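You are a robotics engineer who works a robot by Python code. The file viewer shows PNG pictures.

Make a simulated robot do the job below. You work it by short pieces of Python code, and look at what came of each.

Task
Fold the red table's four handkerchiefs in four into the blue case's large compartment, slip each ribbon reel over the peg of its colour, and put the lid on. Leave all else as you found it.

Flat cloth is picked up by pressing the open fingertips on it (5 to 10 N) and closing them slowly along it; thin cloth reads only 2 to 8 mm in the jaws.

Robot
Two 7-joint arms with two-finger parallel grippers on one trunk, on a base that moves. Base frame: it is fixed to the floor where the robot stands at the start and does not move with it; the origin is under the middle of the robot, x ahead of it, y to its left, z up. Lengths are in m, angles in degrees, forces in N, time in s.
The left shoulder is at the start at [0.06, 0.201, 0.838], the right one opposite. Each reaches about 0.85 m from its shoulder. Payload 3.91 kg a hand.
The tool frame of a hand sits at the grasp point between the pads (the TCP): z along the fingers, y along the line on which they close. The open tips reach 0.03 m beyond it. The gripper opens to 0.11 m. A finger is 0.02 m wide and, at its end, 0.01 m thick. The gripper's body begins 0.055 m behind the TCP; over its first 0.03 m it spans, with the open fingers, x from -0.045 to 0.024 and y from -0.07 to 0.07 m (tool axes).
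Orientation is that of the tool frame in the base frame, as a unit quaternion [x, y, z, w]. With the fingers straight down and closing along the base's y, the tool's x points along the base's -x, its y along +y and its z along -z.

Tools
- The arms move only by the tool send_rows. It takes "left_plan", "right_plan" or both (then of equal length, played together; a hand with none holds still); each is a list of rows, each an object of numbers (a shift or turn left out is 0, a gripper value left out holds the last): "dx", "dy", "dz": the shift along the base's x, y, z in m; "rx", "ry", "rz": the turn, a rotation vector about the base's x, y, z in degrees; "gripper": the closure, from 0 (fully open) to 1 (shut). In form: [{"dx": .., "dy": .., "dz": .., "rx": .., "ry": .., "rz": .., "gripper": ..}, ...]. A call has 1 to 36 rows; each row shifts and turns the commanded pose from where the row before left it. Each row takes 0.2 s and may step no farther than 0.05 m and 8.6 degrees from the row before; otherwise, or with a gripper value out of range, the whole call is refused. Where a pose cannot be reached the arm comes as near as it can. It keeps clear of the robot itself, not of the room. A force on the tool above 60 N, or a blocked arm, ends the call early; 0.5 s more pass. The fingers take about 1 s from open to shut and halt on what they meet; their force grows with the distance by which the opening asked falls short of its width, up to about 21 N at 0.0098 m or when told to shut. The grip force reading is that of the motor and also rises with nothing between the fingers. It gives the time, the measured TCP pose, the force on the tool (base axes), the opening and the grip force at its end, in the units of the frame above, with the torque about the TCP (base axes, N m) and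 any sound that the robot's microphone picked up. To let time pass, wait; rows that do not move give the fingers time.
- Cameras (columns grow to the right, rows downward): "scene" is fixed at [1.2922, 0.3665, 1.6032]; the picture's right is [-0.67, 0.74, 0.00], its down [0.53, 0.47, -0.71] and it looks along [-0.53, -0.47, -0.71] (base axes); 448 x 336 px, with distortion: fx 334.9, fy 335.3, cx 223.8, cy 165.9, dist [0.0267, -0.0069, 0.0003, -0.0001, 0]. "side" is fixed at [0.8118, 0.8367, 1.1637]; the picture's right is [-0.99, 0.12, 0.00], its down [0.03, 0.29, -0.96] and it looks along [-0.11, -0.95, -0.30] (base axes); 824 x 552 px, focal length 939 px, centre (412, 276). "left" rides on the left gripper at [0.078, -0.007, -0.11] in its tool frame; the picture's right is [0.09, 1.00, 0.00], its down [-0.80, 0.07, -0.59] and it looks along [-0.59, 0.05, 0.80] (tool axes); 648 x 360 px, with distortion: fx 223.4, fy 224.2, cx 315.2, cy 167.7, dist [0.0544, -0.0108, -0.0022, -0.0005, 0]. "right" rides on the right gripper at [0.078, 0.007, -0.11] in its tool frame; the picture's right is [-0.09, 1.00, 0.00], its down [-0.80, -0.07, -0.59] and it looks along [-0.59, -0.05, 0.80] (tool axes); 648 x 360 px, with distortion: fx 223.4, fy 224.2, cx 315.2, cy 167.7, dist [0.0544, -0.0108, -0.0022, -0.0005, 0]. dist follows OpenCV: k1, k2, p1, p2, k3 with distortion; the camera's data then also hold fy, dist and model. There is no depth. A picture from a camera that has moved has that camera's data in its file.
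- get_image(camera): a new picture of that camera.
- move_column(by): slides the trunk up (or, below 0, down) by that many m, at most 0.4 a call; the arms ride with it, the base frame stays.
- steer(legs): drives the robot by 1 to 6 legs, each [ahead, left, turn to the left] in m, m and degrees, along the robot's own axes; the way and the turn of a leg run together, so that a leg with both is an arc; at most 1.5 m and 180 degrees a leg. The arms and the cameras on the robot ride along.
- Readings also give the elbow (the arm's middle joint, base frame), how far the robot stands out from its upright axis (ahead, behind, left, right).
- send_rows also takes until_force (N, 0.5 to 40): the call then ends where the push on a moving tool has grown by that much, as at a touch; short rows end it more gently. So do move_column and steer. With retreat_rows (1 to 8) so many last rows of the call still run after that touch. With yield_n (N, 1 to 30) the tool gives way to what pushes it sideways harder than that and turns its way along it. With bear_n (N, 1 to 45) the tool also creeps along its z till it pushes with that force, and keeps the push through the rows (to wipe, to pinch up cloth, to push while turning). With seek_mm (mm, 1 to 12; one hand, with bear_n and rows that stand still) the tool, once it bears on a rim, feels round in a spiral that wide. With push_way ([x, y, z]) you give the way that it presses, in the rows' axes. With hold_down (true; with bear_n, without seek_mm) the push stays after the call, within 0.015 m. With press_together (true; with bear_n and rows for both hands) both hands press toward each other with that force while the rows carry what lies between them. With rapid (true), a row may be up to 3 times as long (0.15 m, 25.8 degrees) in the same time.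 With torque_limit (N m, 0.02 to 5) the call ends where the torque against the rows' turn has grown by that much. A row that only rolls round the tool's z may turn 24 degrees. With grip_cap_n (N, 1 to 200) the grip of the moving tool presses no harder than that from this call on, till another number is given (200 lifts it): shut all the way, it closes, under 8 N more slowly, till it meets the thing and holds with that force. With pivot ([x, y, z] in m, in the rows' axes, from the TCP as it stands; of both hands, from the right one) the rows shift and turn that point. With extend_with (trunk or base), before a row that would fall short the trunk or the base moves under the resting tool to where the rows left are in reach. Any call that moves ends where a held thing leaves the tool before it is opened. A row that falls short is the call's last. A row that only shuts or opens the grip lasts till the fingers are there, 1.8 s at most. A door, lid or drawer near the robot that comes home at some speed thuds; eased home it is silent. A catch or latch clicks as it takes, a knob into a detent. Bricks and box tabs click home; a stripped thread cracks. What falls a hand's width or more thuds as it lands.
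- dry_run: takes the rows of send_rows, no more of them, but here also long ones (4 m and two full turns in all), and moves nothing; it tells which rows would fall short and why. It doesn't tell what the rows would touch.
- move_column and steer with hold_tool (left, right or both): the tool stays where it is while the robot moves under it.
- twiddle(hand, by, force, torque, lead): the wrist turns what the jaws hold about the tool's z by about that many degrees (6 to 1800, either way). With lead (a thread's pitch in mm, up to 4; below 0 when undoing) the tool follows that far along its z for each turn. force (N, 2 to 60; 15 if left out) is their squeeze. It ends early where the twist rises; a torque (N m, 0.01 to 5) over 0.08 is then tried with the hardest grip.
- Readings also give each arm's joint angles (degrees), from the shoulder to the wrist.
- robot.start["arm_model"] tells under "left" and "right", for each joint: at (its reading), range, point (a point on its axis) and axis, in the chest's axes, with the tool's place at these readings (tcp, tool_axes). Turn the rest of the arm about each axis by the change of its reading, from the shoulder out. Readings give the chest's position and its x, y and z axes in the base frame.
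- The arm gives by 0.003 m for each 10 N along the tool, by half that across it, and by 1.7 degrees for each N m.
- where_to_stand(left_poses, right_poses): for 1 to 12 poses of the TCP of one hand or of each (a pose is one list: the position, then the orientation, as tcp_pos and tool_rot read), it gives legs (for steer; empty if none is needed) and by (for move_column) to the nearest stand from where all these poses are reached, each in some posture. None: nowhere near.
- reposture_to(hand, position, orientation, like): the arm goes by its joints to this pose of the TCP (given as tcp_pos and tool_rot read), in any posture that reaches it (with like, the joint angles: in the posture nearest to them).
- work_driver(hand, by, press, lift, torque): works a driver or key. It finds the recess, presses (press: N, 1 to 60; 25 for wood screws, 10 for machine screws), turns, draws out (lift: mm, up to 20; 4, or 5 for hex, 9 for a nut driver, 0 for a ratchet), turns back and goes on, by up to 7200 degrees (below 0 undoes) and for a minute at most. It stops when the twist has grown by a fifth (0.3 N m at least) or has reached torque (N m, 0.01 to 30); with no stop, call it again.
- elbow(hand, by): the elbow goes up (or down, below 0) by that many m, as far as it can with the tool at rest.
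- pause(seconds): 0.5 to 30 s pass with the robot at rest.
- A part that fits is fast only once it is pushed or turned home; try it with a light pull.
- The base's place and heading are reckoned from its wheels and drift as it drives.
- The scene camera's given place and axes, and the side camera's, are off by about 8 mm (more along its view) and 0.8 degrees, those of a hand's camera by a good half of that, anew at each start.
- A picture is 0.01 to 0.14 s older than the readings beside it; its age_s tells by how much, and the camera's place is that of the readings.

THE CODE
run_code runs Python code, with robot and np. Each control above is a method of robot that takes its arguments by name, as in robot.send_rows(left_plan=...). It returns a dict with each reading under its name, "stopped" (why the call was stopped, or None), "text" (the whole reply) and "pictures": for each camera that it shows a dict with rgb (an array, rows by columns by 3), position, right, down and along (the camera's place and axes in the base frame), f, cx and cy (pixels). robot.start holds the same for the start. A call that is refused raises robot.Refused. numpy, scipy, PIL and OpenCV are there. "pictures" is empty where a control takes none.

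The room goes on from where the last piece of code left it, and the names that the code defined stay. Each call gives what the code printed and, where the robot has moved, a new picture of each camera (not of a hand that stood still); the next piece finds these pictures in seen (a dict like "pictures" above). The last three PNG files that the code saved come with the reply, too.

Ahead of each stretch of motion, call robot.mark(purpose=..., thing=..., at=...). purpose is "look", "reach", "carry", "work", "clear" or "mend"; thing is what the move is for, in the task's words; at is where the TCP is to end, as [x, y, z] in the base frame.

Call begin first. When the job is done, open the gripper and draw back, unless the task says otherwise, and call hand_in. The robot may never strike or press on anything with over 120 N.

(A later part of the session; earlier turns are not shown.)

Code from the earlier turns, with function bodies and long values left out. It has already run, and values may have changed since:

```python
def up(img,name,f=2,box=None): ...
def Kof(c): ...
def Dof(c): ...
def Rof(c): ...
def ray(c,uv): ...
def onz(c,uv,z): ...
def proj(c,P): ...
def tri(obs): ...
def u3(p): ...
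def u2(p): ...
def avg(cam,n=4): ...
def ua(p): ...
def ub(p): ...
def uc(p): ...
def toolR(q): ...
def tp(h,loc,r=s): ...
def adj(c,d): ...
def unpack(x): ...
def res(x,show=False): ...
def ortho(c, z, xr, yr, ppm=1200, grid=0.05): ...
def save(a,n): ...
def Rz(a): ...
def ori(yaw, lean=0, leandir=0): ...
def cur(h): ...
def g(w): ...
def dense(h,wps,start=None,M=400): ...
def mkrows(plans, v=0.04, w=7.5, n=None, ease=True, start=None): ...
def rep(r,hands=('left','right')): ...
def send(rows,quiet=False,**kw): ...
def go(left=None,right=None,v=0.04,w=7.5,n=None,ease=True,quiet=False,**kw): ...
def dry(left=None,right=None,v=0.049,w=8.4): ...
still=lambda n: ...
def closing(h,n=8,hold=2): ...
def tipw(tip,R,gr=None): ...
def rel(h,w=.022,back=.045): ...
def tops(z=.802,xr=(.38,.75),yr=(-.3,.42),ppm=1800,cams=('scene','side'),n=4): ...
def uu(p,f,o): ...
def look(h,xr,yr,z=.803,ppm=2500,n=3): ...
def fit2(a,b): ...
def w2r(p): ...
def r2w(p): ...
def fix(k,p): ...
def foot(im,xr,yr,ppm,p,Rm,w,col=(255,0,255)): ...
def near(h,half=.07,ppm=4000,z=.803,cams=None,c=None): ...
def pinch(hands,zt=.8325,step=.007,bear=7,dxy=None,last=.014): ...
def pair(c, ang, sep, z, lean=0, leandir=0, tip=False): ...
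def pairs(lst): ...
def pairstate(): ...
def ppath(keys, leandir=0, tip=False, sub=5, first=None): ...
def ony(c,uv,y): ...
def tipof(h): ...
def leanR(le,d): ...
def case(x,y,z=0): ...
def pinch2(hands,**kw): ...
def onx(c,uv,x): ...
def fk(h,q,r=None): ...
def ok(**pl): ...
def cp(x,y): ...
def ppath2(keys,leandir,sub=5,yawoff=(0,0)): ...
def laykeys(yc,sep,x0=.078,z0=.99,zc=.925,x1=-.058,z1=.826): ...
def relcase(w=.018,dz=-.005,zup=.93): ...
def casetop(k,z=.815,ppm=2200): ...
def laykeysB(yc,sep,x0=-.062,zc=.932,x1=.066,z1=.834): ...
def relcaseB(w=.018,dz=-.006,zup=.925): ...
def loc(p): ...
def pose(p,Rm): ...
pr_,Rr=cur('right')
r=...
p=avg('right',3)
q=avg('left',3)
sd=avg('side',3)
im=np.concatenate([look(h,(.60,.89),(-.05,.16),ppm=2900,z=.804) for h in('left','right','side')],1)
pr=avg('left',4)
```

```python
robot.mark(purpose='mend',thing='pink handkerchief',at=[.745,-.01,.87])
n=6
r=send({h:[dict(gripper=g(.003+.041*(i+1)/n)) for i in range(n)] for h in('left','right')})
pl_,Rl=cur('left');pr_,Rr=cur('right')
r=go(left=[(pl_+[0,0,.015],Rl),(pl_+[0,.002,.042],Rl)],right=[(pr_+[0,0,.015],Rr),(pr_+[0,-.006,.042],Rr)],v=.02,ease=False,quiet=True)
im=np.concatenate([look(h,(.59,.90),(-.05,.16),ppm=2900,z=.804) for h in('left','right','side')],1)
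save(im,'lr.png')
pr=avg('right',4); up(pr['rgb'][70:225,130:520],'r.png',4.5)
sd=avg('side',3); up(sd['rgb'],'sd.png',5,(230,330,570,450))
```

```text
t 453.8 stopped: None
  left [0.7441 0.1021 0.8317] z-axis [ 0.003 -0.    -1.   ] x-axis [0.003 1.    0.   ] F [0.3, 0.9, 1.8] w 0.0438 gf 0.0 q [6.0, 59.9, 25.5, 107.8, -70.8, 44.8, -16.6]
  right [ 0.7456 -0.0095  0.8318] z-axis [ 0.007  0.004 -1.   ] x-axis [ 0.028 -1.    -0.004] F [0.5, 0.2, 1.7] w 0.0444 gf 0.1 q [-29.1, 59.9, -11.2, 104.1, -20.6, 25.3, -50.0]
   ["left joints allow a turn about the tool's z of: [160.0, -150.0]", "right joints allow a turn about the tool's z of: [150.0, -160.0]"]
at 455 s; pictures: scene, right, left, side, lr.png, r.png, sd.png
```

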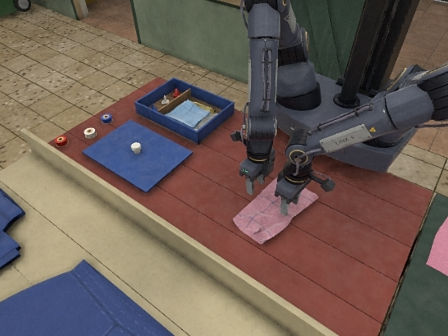

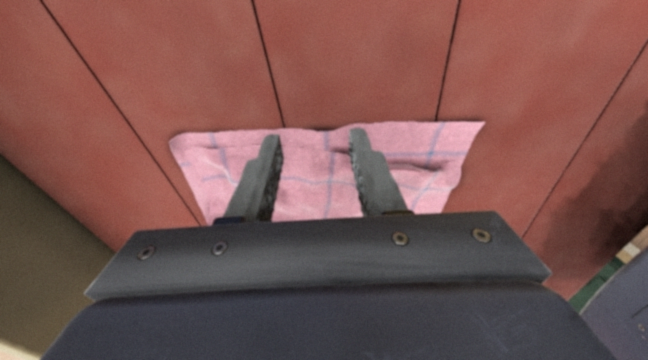

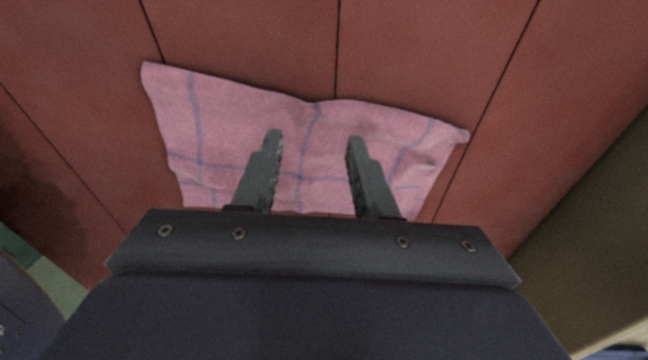

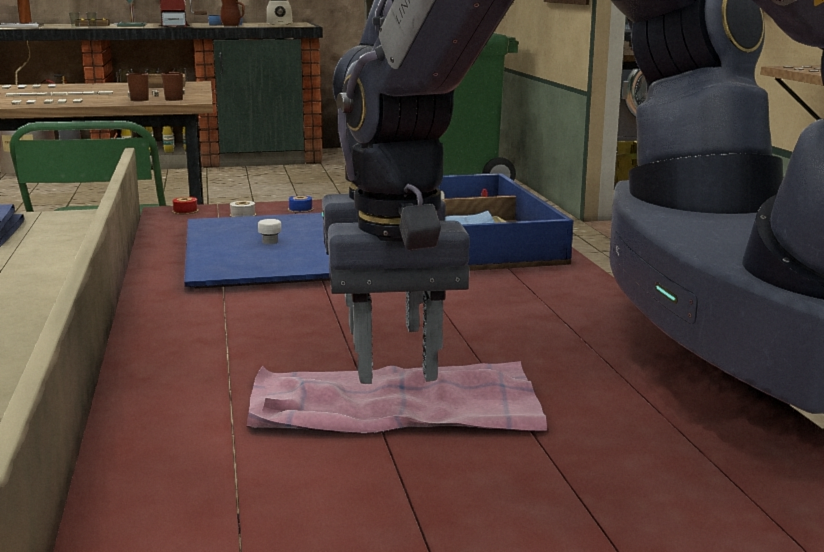

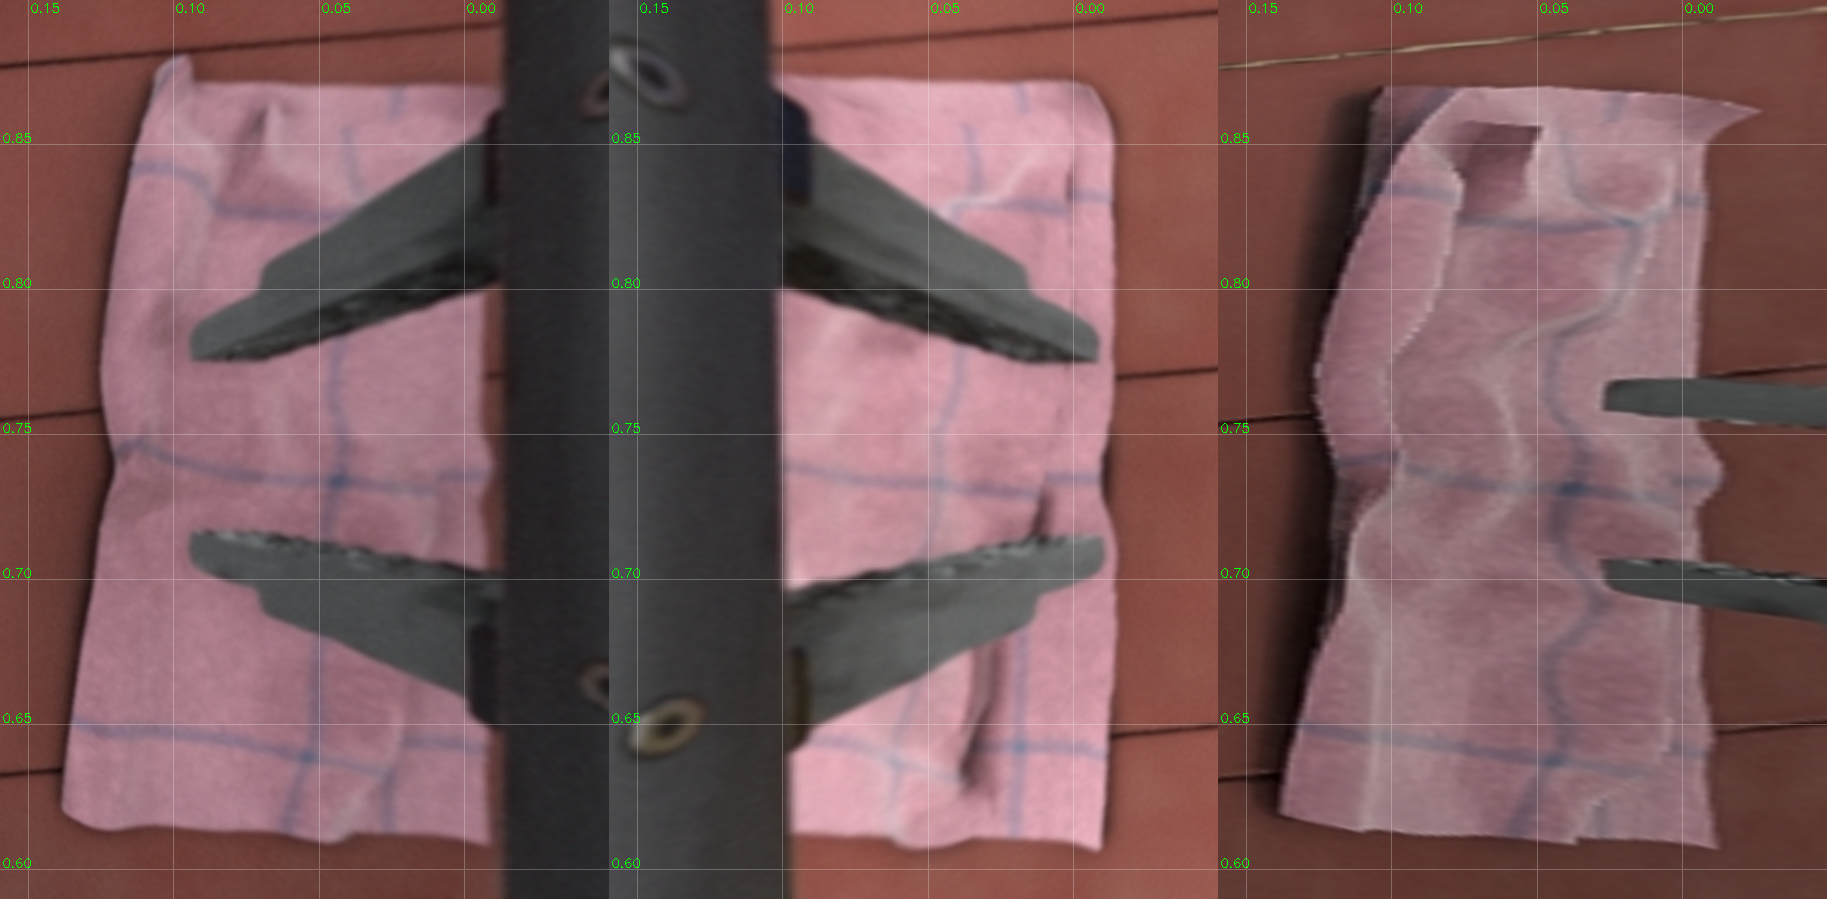

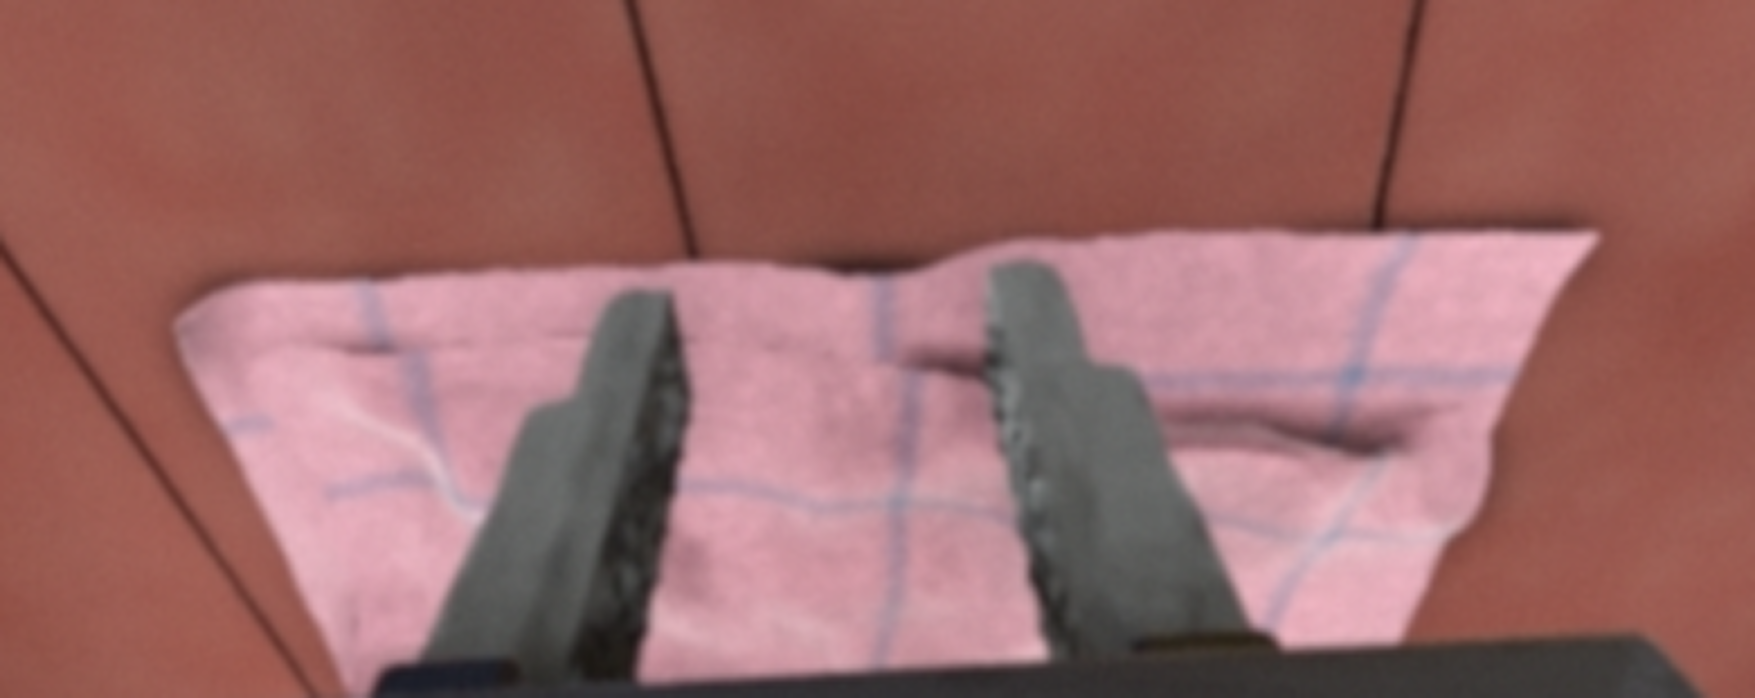

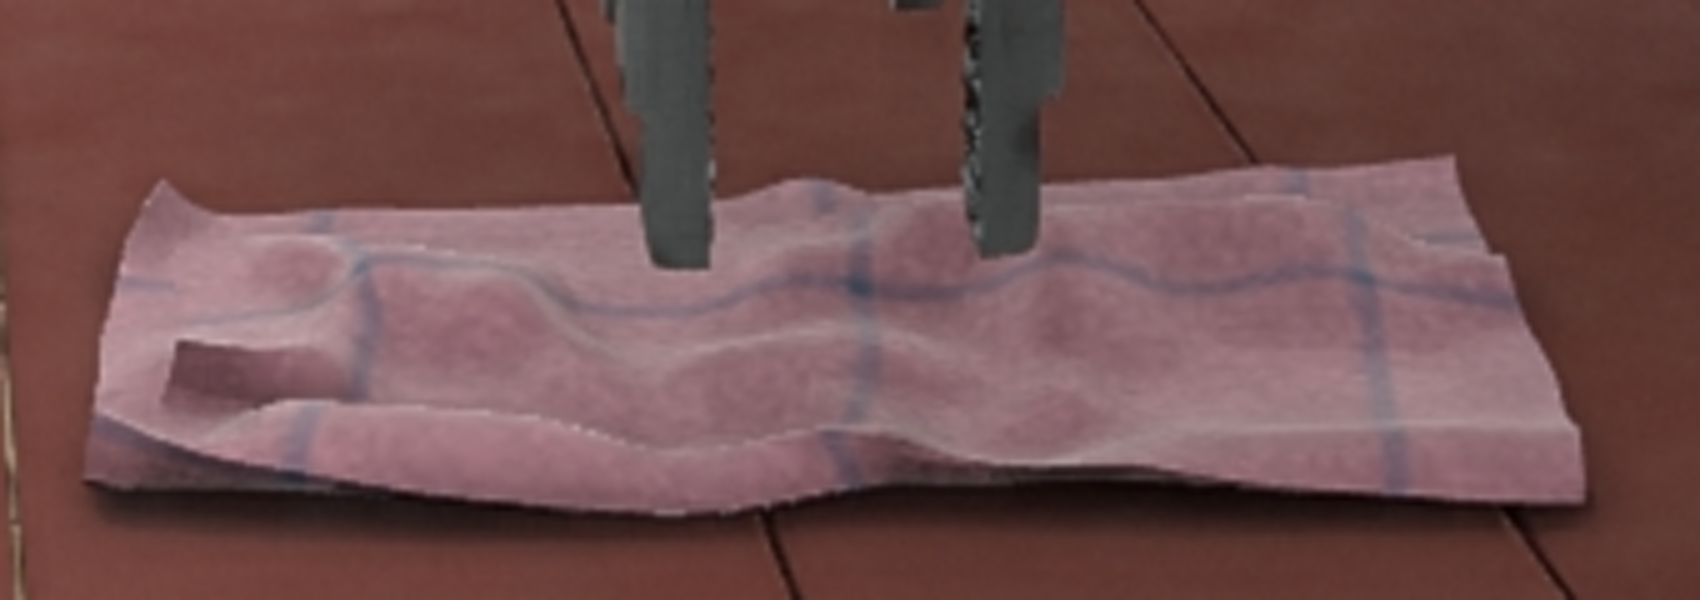

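```python
wl=[((.715,.092,.888),ori(-68),g(.04)),((.665,.062,.885),ori(-22),g(.03)),((.638,.041,.856),ori(-3),g(.028))]
wr=[((.762,-.022,.882),ori(91),g(.045)),((.778,-.026,.885),ori(91),g(.045)),((.778,-.026,.885),ori(91),g(.045))]
if ok(left=wl,right=wr):
    robot.mark(purpose='mend',thing='pink handkerchief',at=[.638,.041,.856])
    r=go(left=wl,right=wr,v=.025)
    save(near('left',.05,9000,z=.808),'n.png')
    pl=fix('left',avg('left',4)); up(pl['rgb'][70:225,200:440],'l.png',6)
    pr=fix('right',avg('right',4)); up(pr['rgb'][90:225,380:560],'r.png',7)
```

```text
every row is in reach
t 458.1 stopped: None
  left [0.638  0.0408 0.8559] z-axis [-0.002  0.004 -1.   ] x-axis [-0.999  0.054  0.002] F [0.1, 0.8, -0.2] w 0.0279 gf 0.0 q [-23.2, 54.0, 10.2, 121.9, -61.4, 29.6, 87.7]
  right [ 0.7785 -0.0254  0.8854] z-axis [ 0. -0. -1.] x-axis [ 0.017 -1.     0.   ] F [-0.3, 0.0, -0.1] w 0.0444 gf 0.0 q [-25.9, 52.9, -9.0, 99.4, -19.9, 36.6, -54.6]
   ["left joints allow a turn about the tool's z of: [270.0, -200.0]", "right joints allow a turn about the tool's z of: [260.0, -150.0]"]
at 458 s; pictures: scene, right, left, side, n.png, l.png, r.png
```

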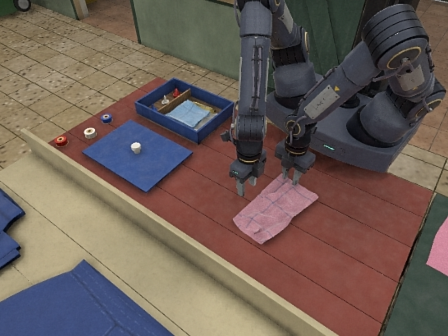

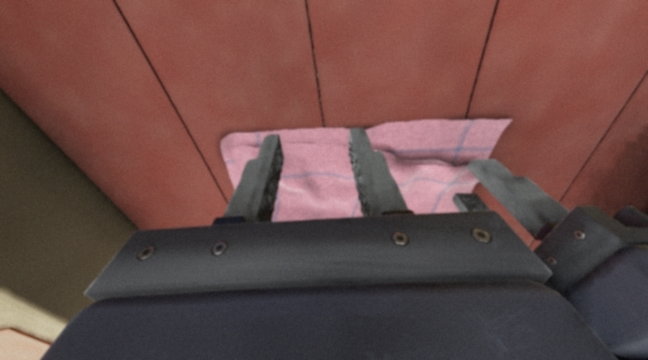

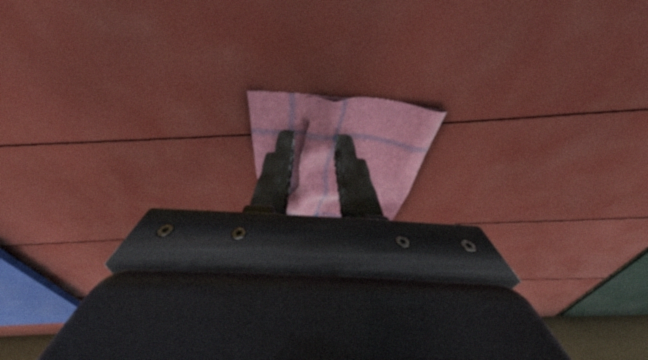

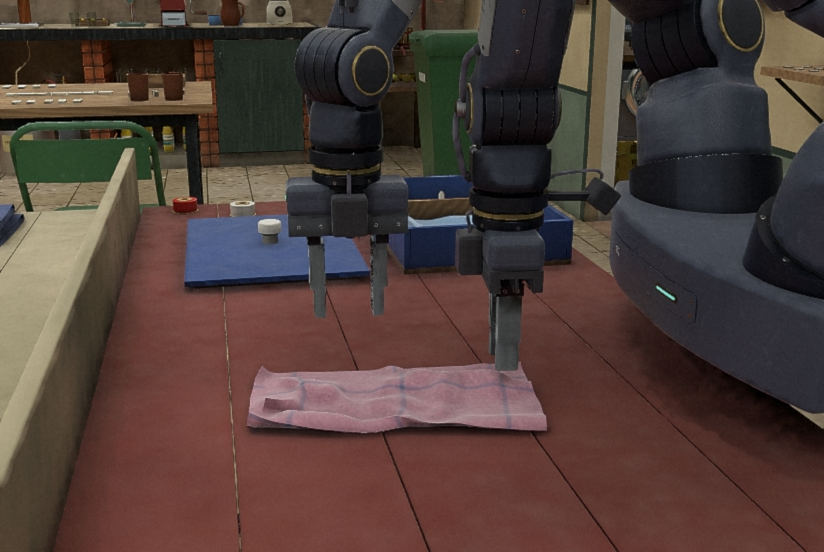

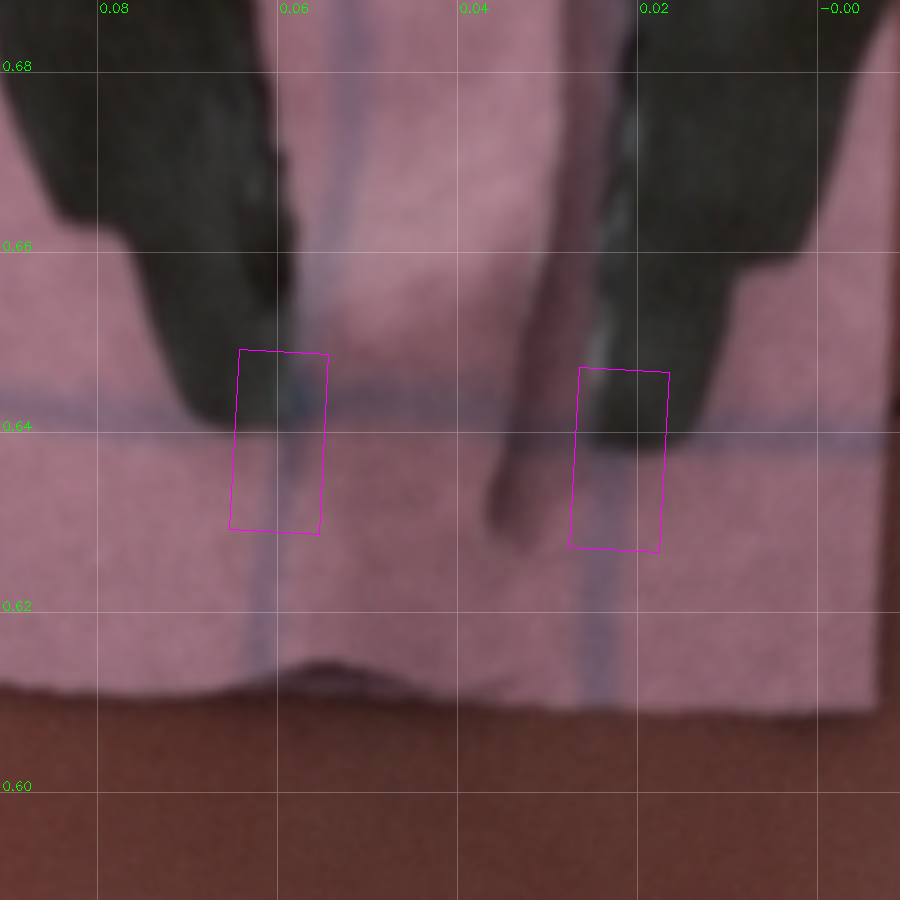

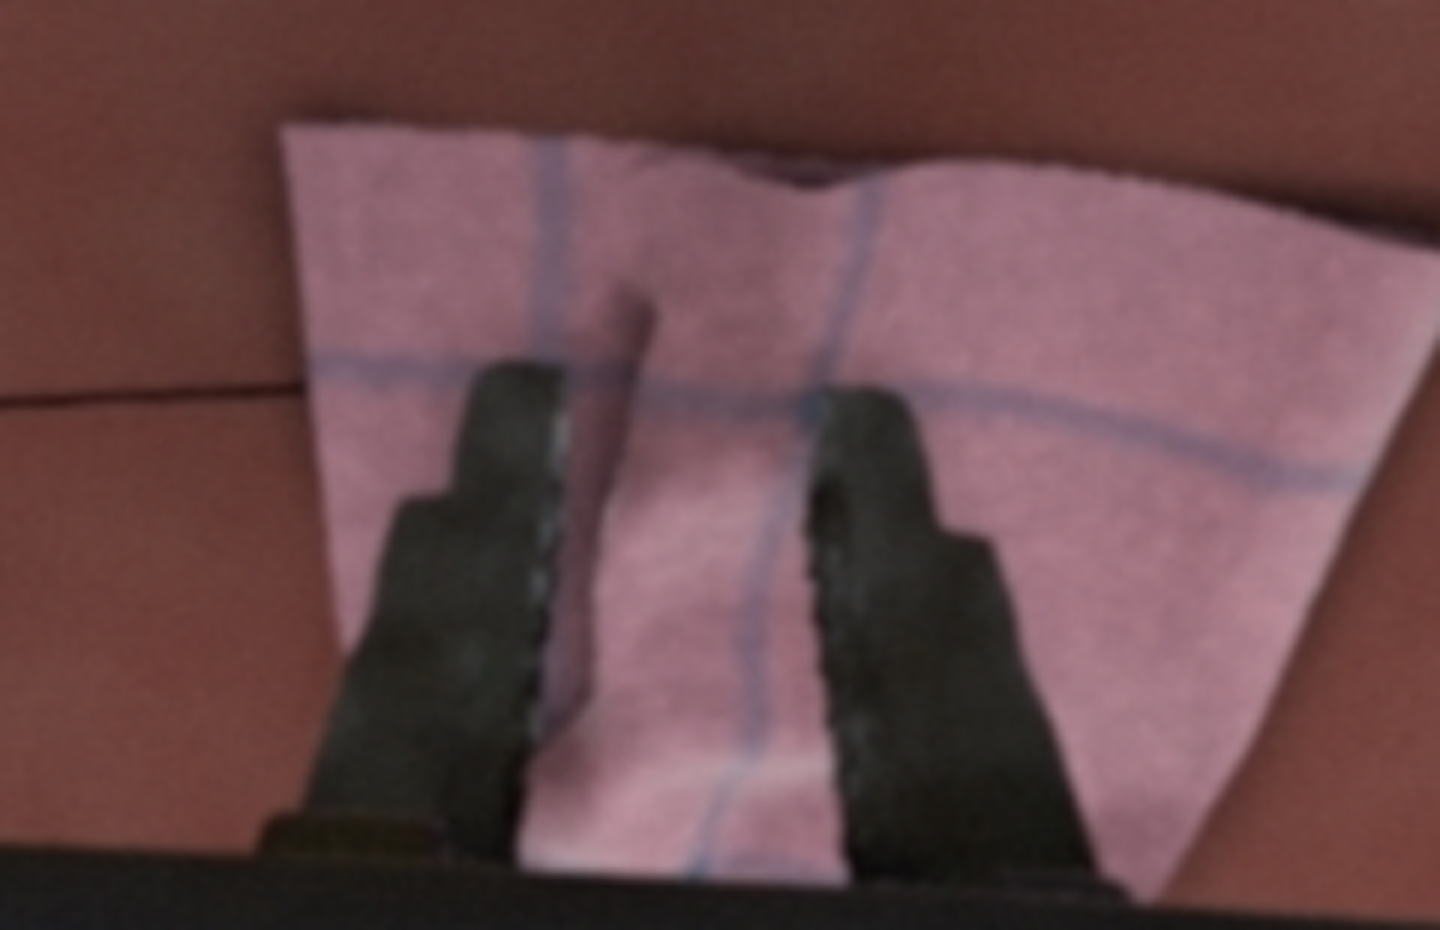

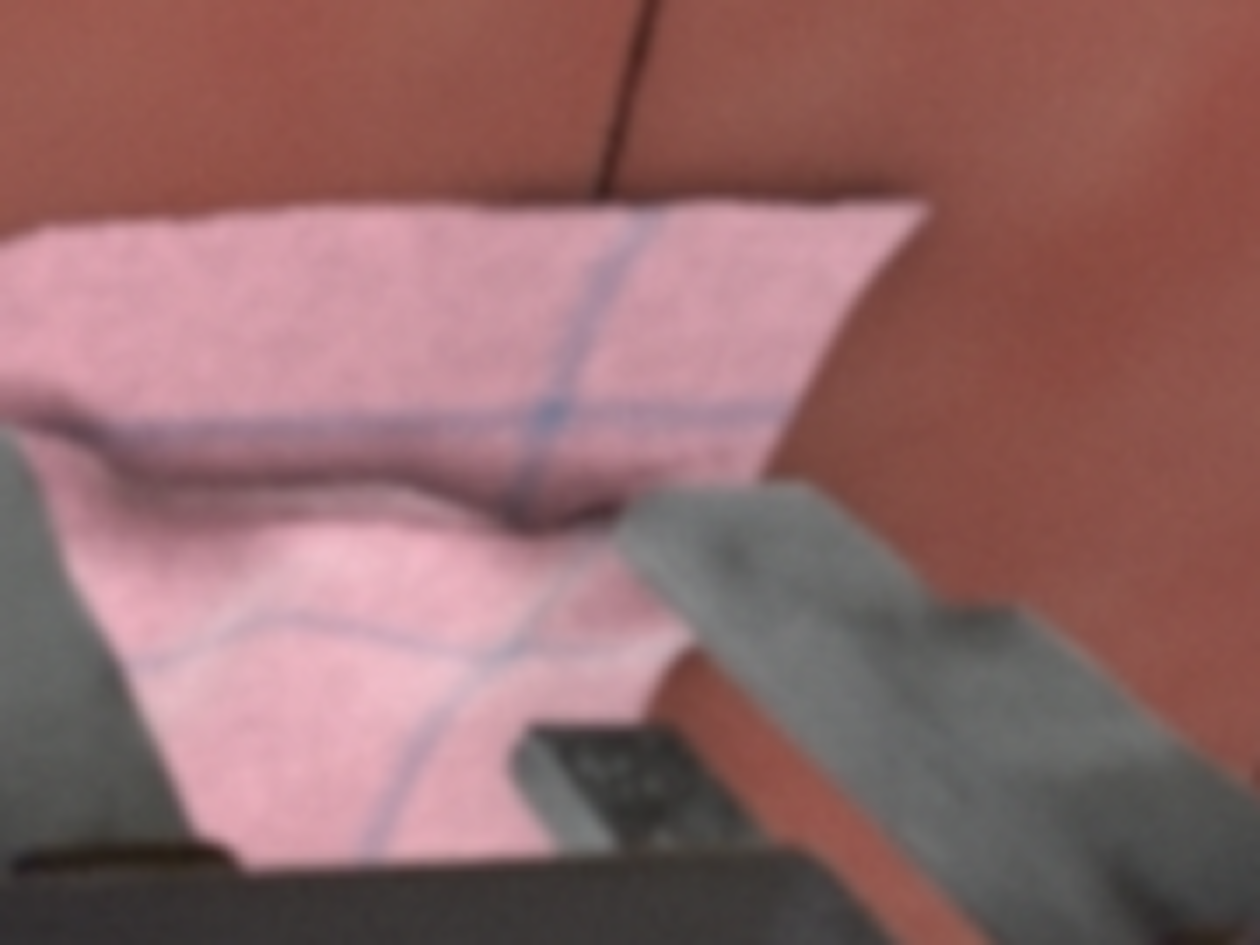

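```python
Rl=ori(-4,3,86)
robot.mark(purpose='mend',thing='pink handkerchief',at=[.640,.05,.834])
r=go(left=[((.640,.0395,.837),Rl,g(.024))],v=.012,ease=False,quiet=True)
r=send({'left':[dict(dz=-.003)]+still(3)},bear_n=3)
n=5
r=send({'left':[dict(dx=.0008/n,dy=.0115/n,gripper=g(.024*(1-(i+1)/n)) if i<n-1 else 1.0) for i in range(n)]+[dict(gripper=1.0)]})
pl=fix('left',avg('left',4)); up(pl['rgb'][70:225,200:440],'l.png',6)
pr=fix('right',avg('right',4)); up(pr['rgb'][90:225,380:560],'r.png',7)
```

```text
t 460.1 stopped: None
  left [0.64   0.0393 0.8327] z-axis [ 0.    -0.056 -0.998] x-axis [-0.998  0.062 -0.004] F [1.3, 0.7, 4.7] w 0.024 gf 0.1 q [-23.6, 57.2, 5.9, 122.0, -67.1, 21.8, 91.0]
   ["left joints allow a turn about the tool's z of: [270.0, -210.0]"]
t 461.4 stopped: None
  left [0.6416 0.0494 0.8322] z-axis [-0.004 -0.054 -0.999] x-axis [-0.998  0.062  0.   ] F [-0.5, -0.8, 4.3] w 0.0054 gf 3.7 q [-22.4, 56.6, 5.2, 122.7, -67.6, 21.2, 89.9]
   ["left joints allow a turn about the tool's z of: [270.0, -210.0]"]
at 462 s; pictures: scene, left, side, l.png, r.png
```

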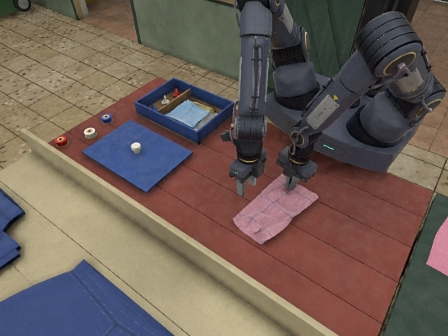

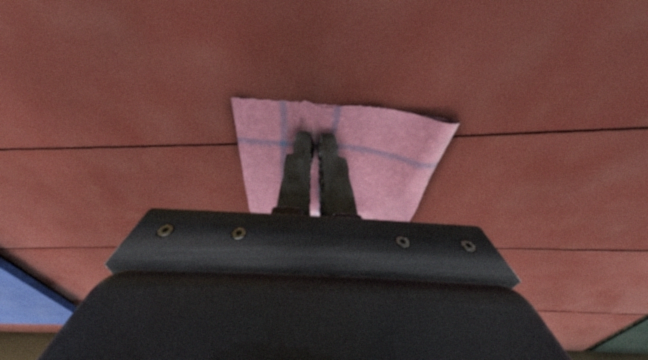

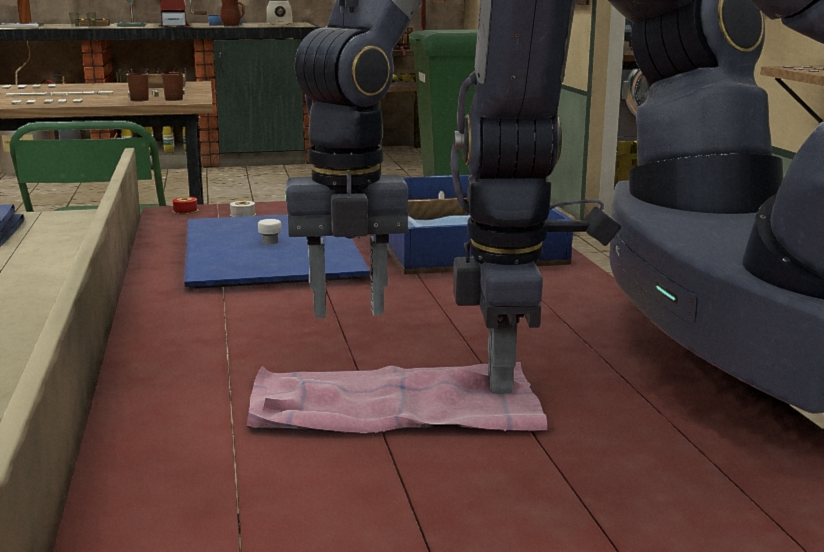

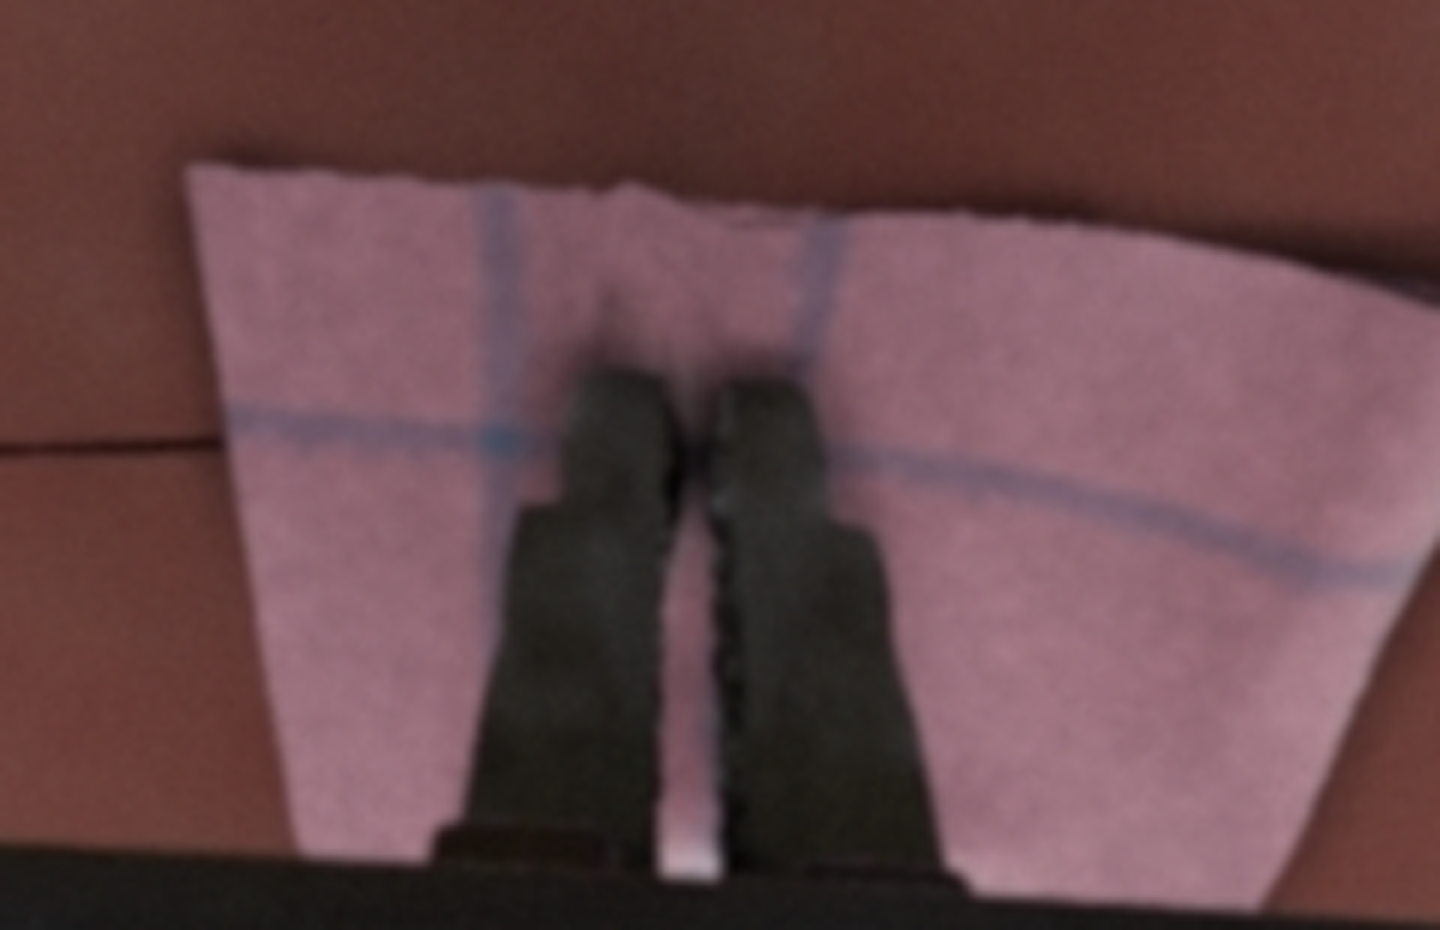

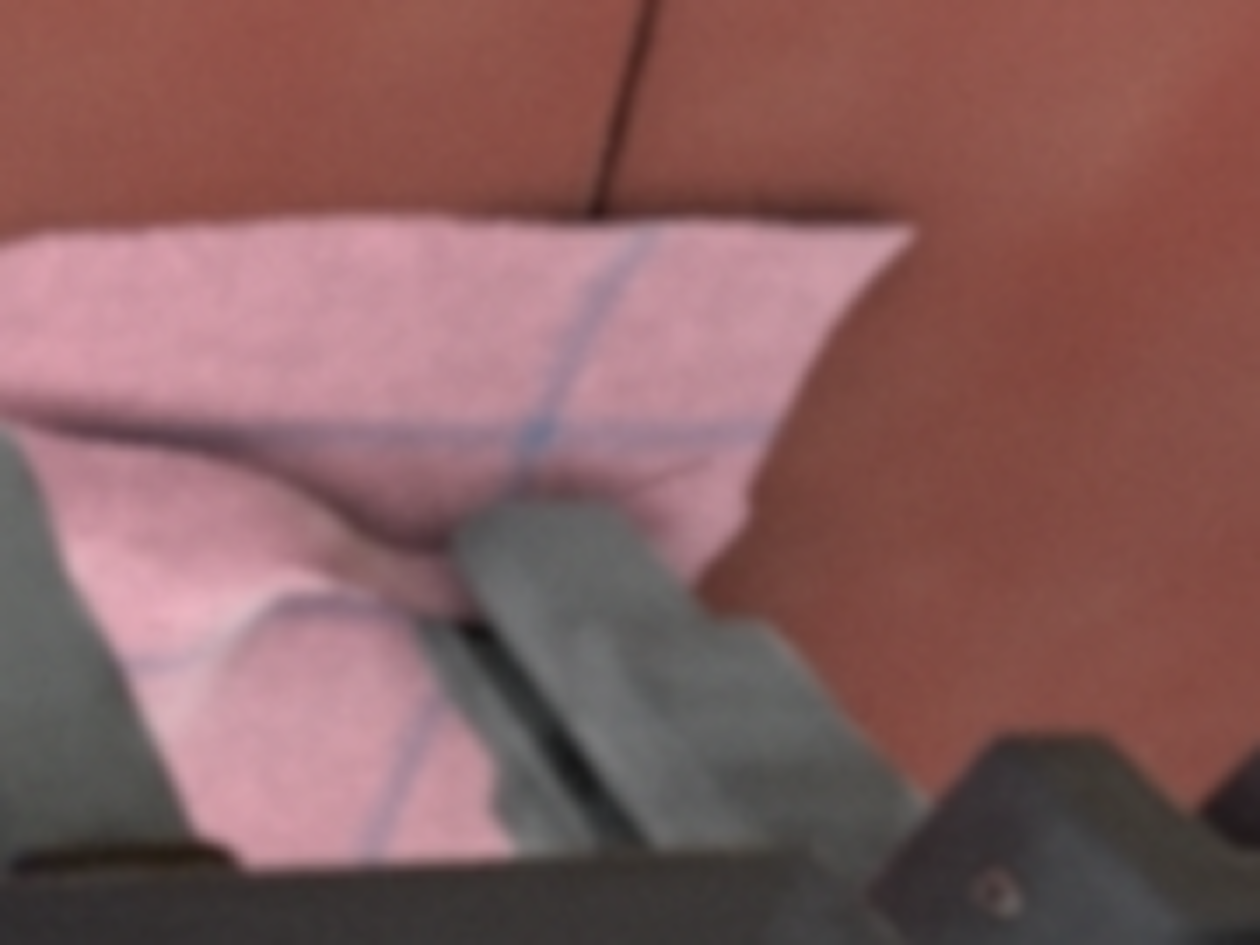

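```python
r=send({'left':[dict(gripper=g(.008)),dict(gripper=1.0),dict(gripper=1.0)]})
if r['left_grasp_force']>10 and r['left_gripper_width']>.0004:
    p0,R0l=cur('left')
    r=go(left=[(p0+[0,-.004,.010],R0l,1.0)],v=.008,ease=False)
pl=fix('left',avg('left',4)); up(pl['rgb'][70:225,200:470],'l.png',6)
pr=fix('right',avg('right',4)); up(pr['rgb'][90:225,380:560],'r.png',7)
```

```text
t 464.0 stopped: None
  left [0.6413 0.0495 0.8325] z-axis [-0.006 -0.052 -0.999] x-axis [-0.998  0.06   0.002] F [0.0, 0.6, 1.8] w 0.0021 gf 21.0 q [-22.3, 56.5, 5.4, 122.7, -67.2, 21.6, 89.6]
   ["left joints allow a turn about the tool's z of: [270.0, -210.0]"]
t 465.4 stopped: None
  left [0.6411 0.0477 0.8408] z-axis [-0.006 -0.052 -0.999] x-axis [-0.998  0.06   0.002] F [0.2, 0.4, -0.2] w 0.0021 gf 20.8 q [-21.8, 55.2, 6.9, 122.9, -65.4, 23.0, 88.2]
   ["left joints allow a turn about the tool's z of: [270.0, -210.0]"]
at 465 s; pictures: scene, left, side, l.png, r.png
```

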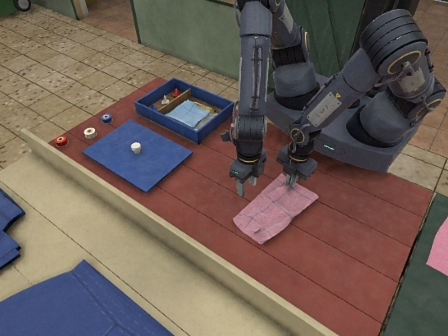

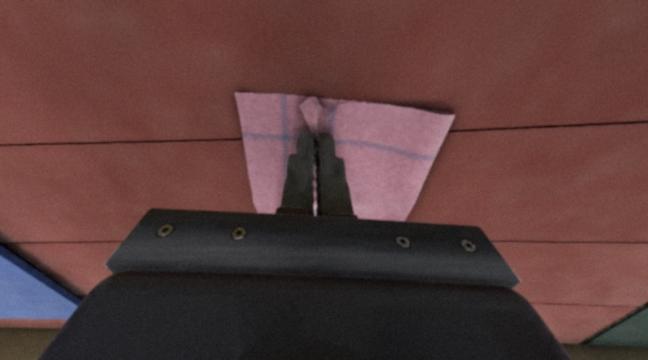

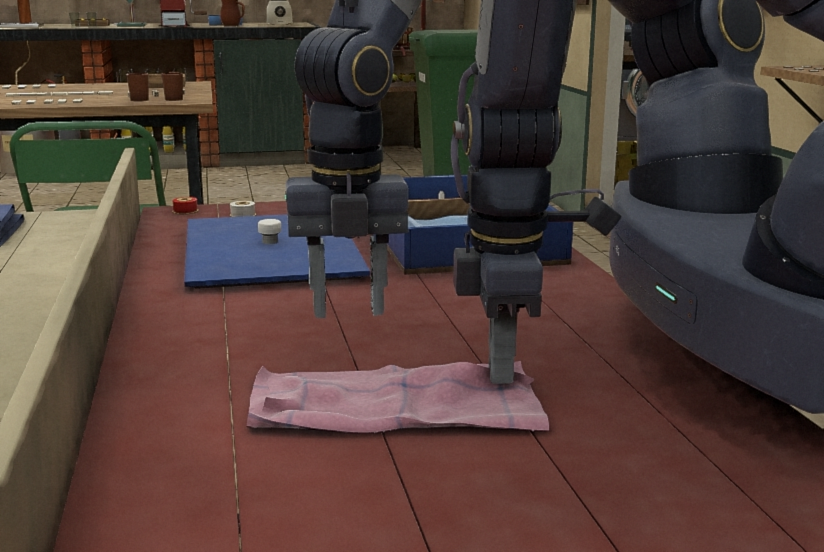

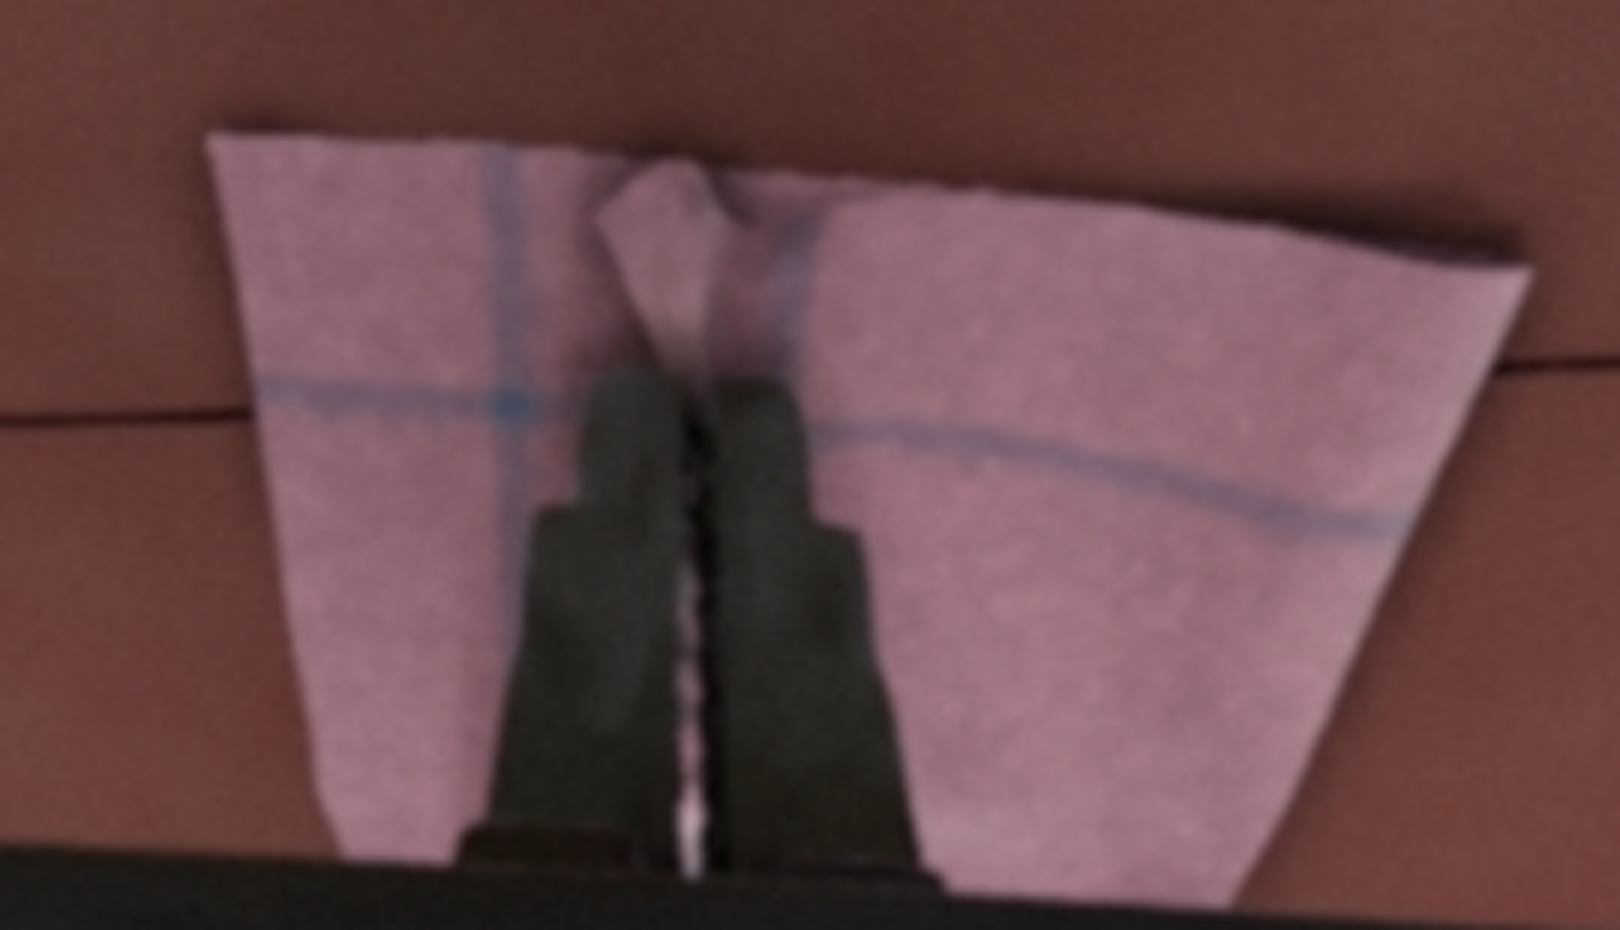

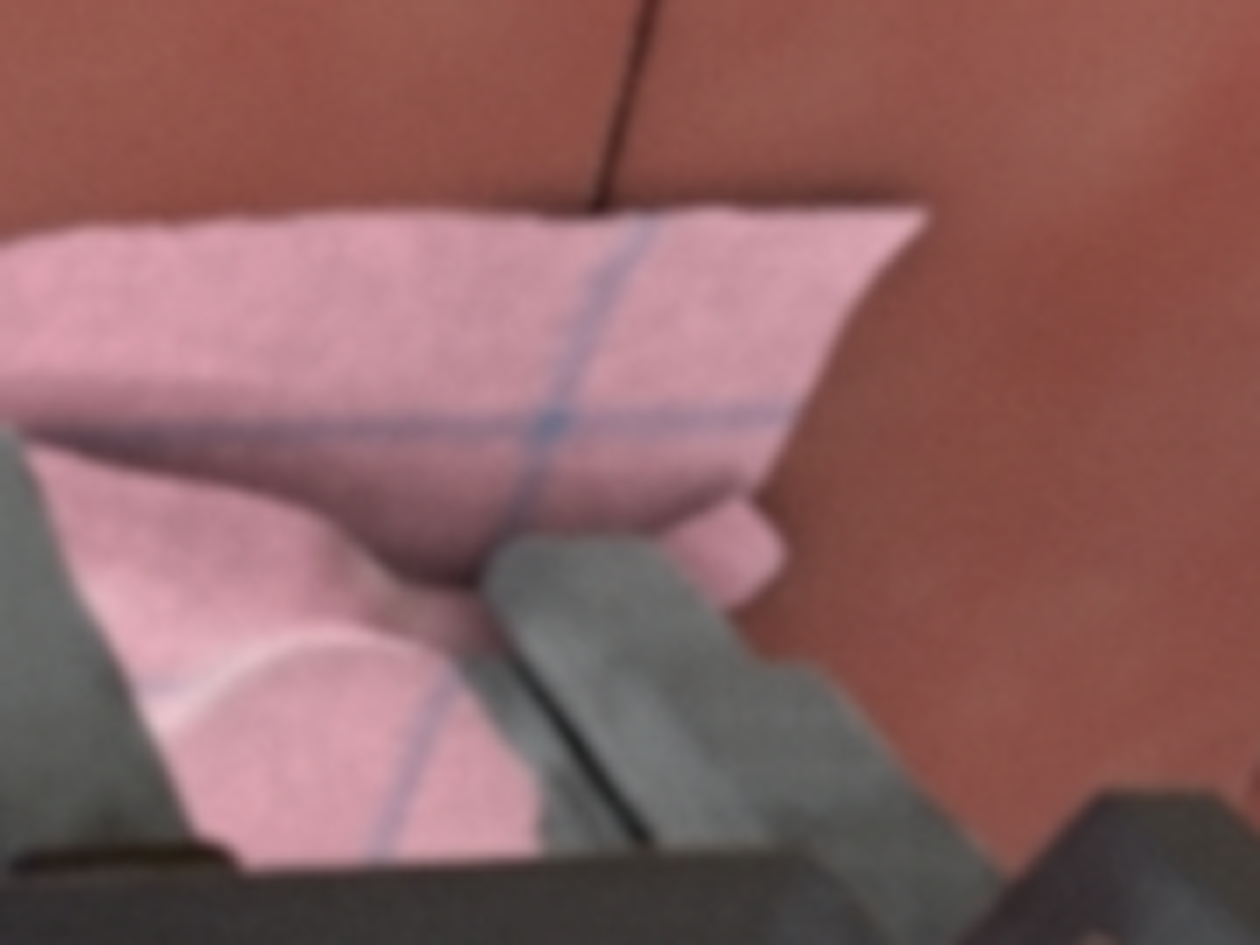

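```python
robot.mark(purpose='mend',thing='pink handkerchief',at=[.643,.016,.839])
p0,R0l=cur('left')
r=go(left=[(p0+[.001,-.016,.003],R0l,1.0),(p0+[.002,-.032,-.002],R0l,1.0)],v=.007)
im=np.concatenate([look(h,(.59,.90),(-.05,.16),ppm=2900,z=.804) for h in('left','right','side')],1)
save(im,'lr.png')
```

```text
t 467.1 stopped: None
  left [0.6434 0.0157 0.8387] z-axis [ 0.    -0.058 -0.998] x-axis [-0.998  0.062 -0.004] F [0.2, 0.8, -0.2] w 0.0021 gf 20.7 q [-24.8, 58.0, 8.7, 119.0, -62.9, 24.8, 89.1]
   ["left joints allow a turn about the tool's z of: [270.0, -200.0]"]
at 467 s; pictures: scene, left, side, lr.png
```

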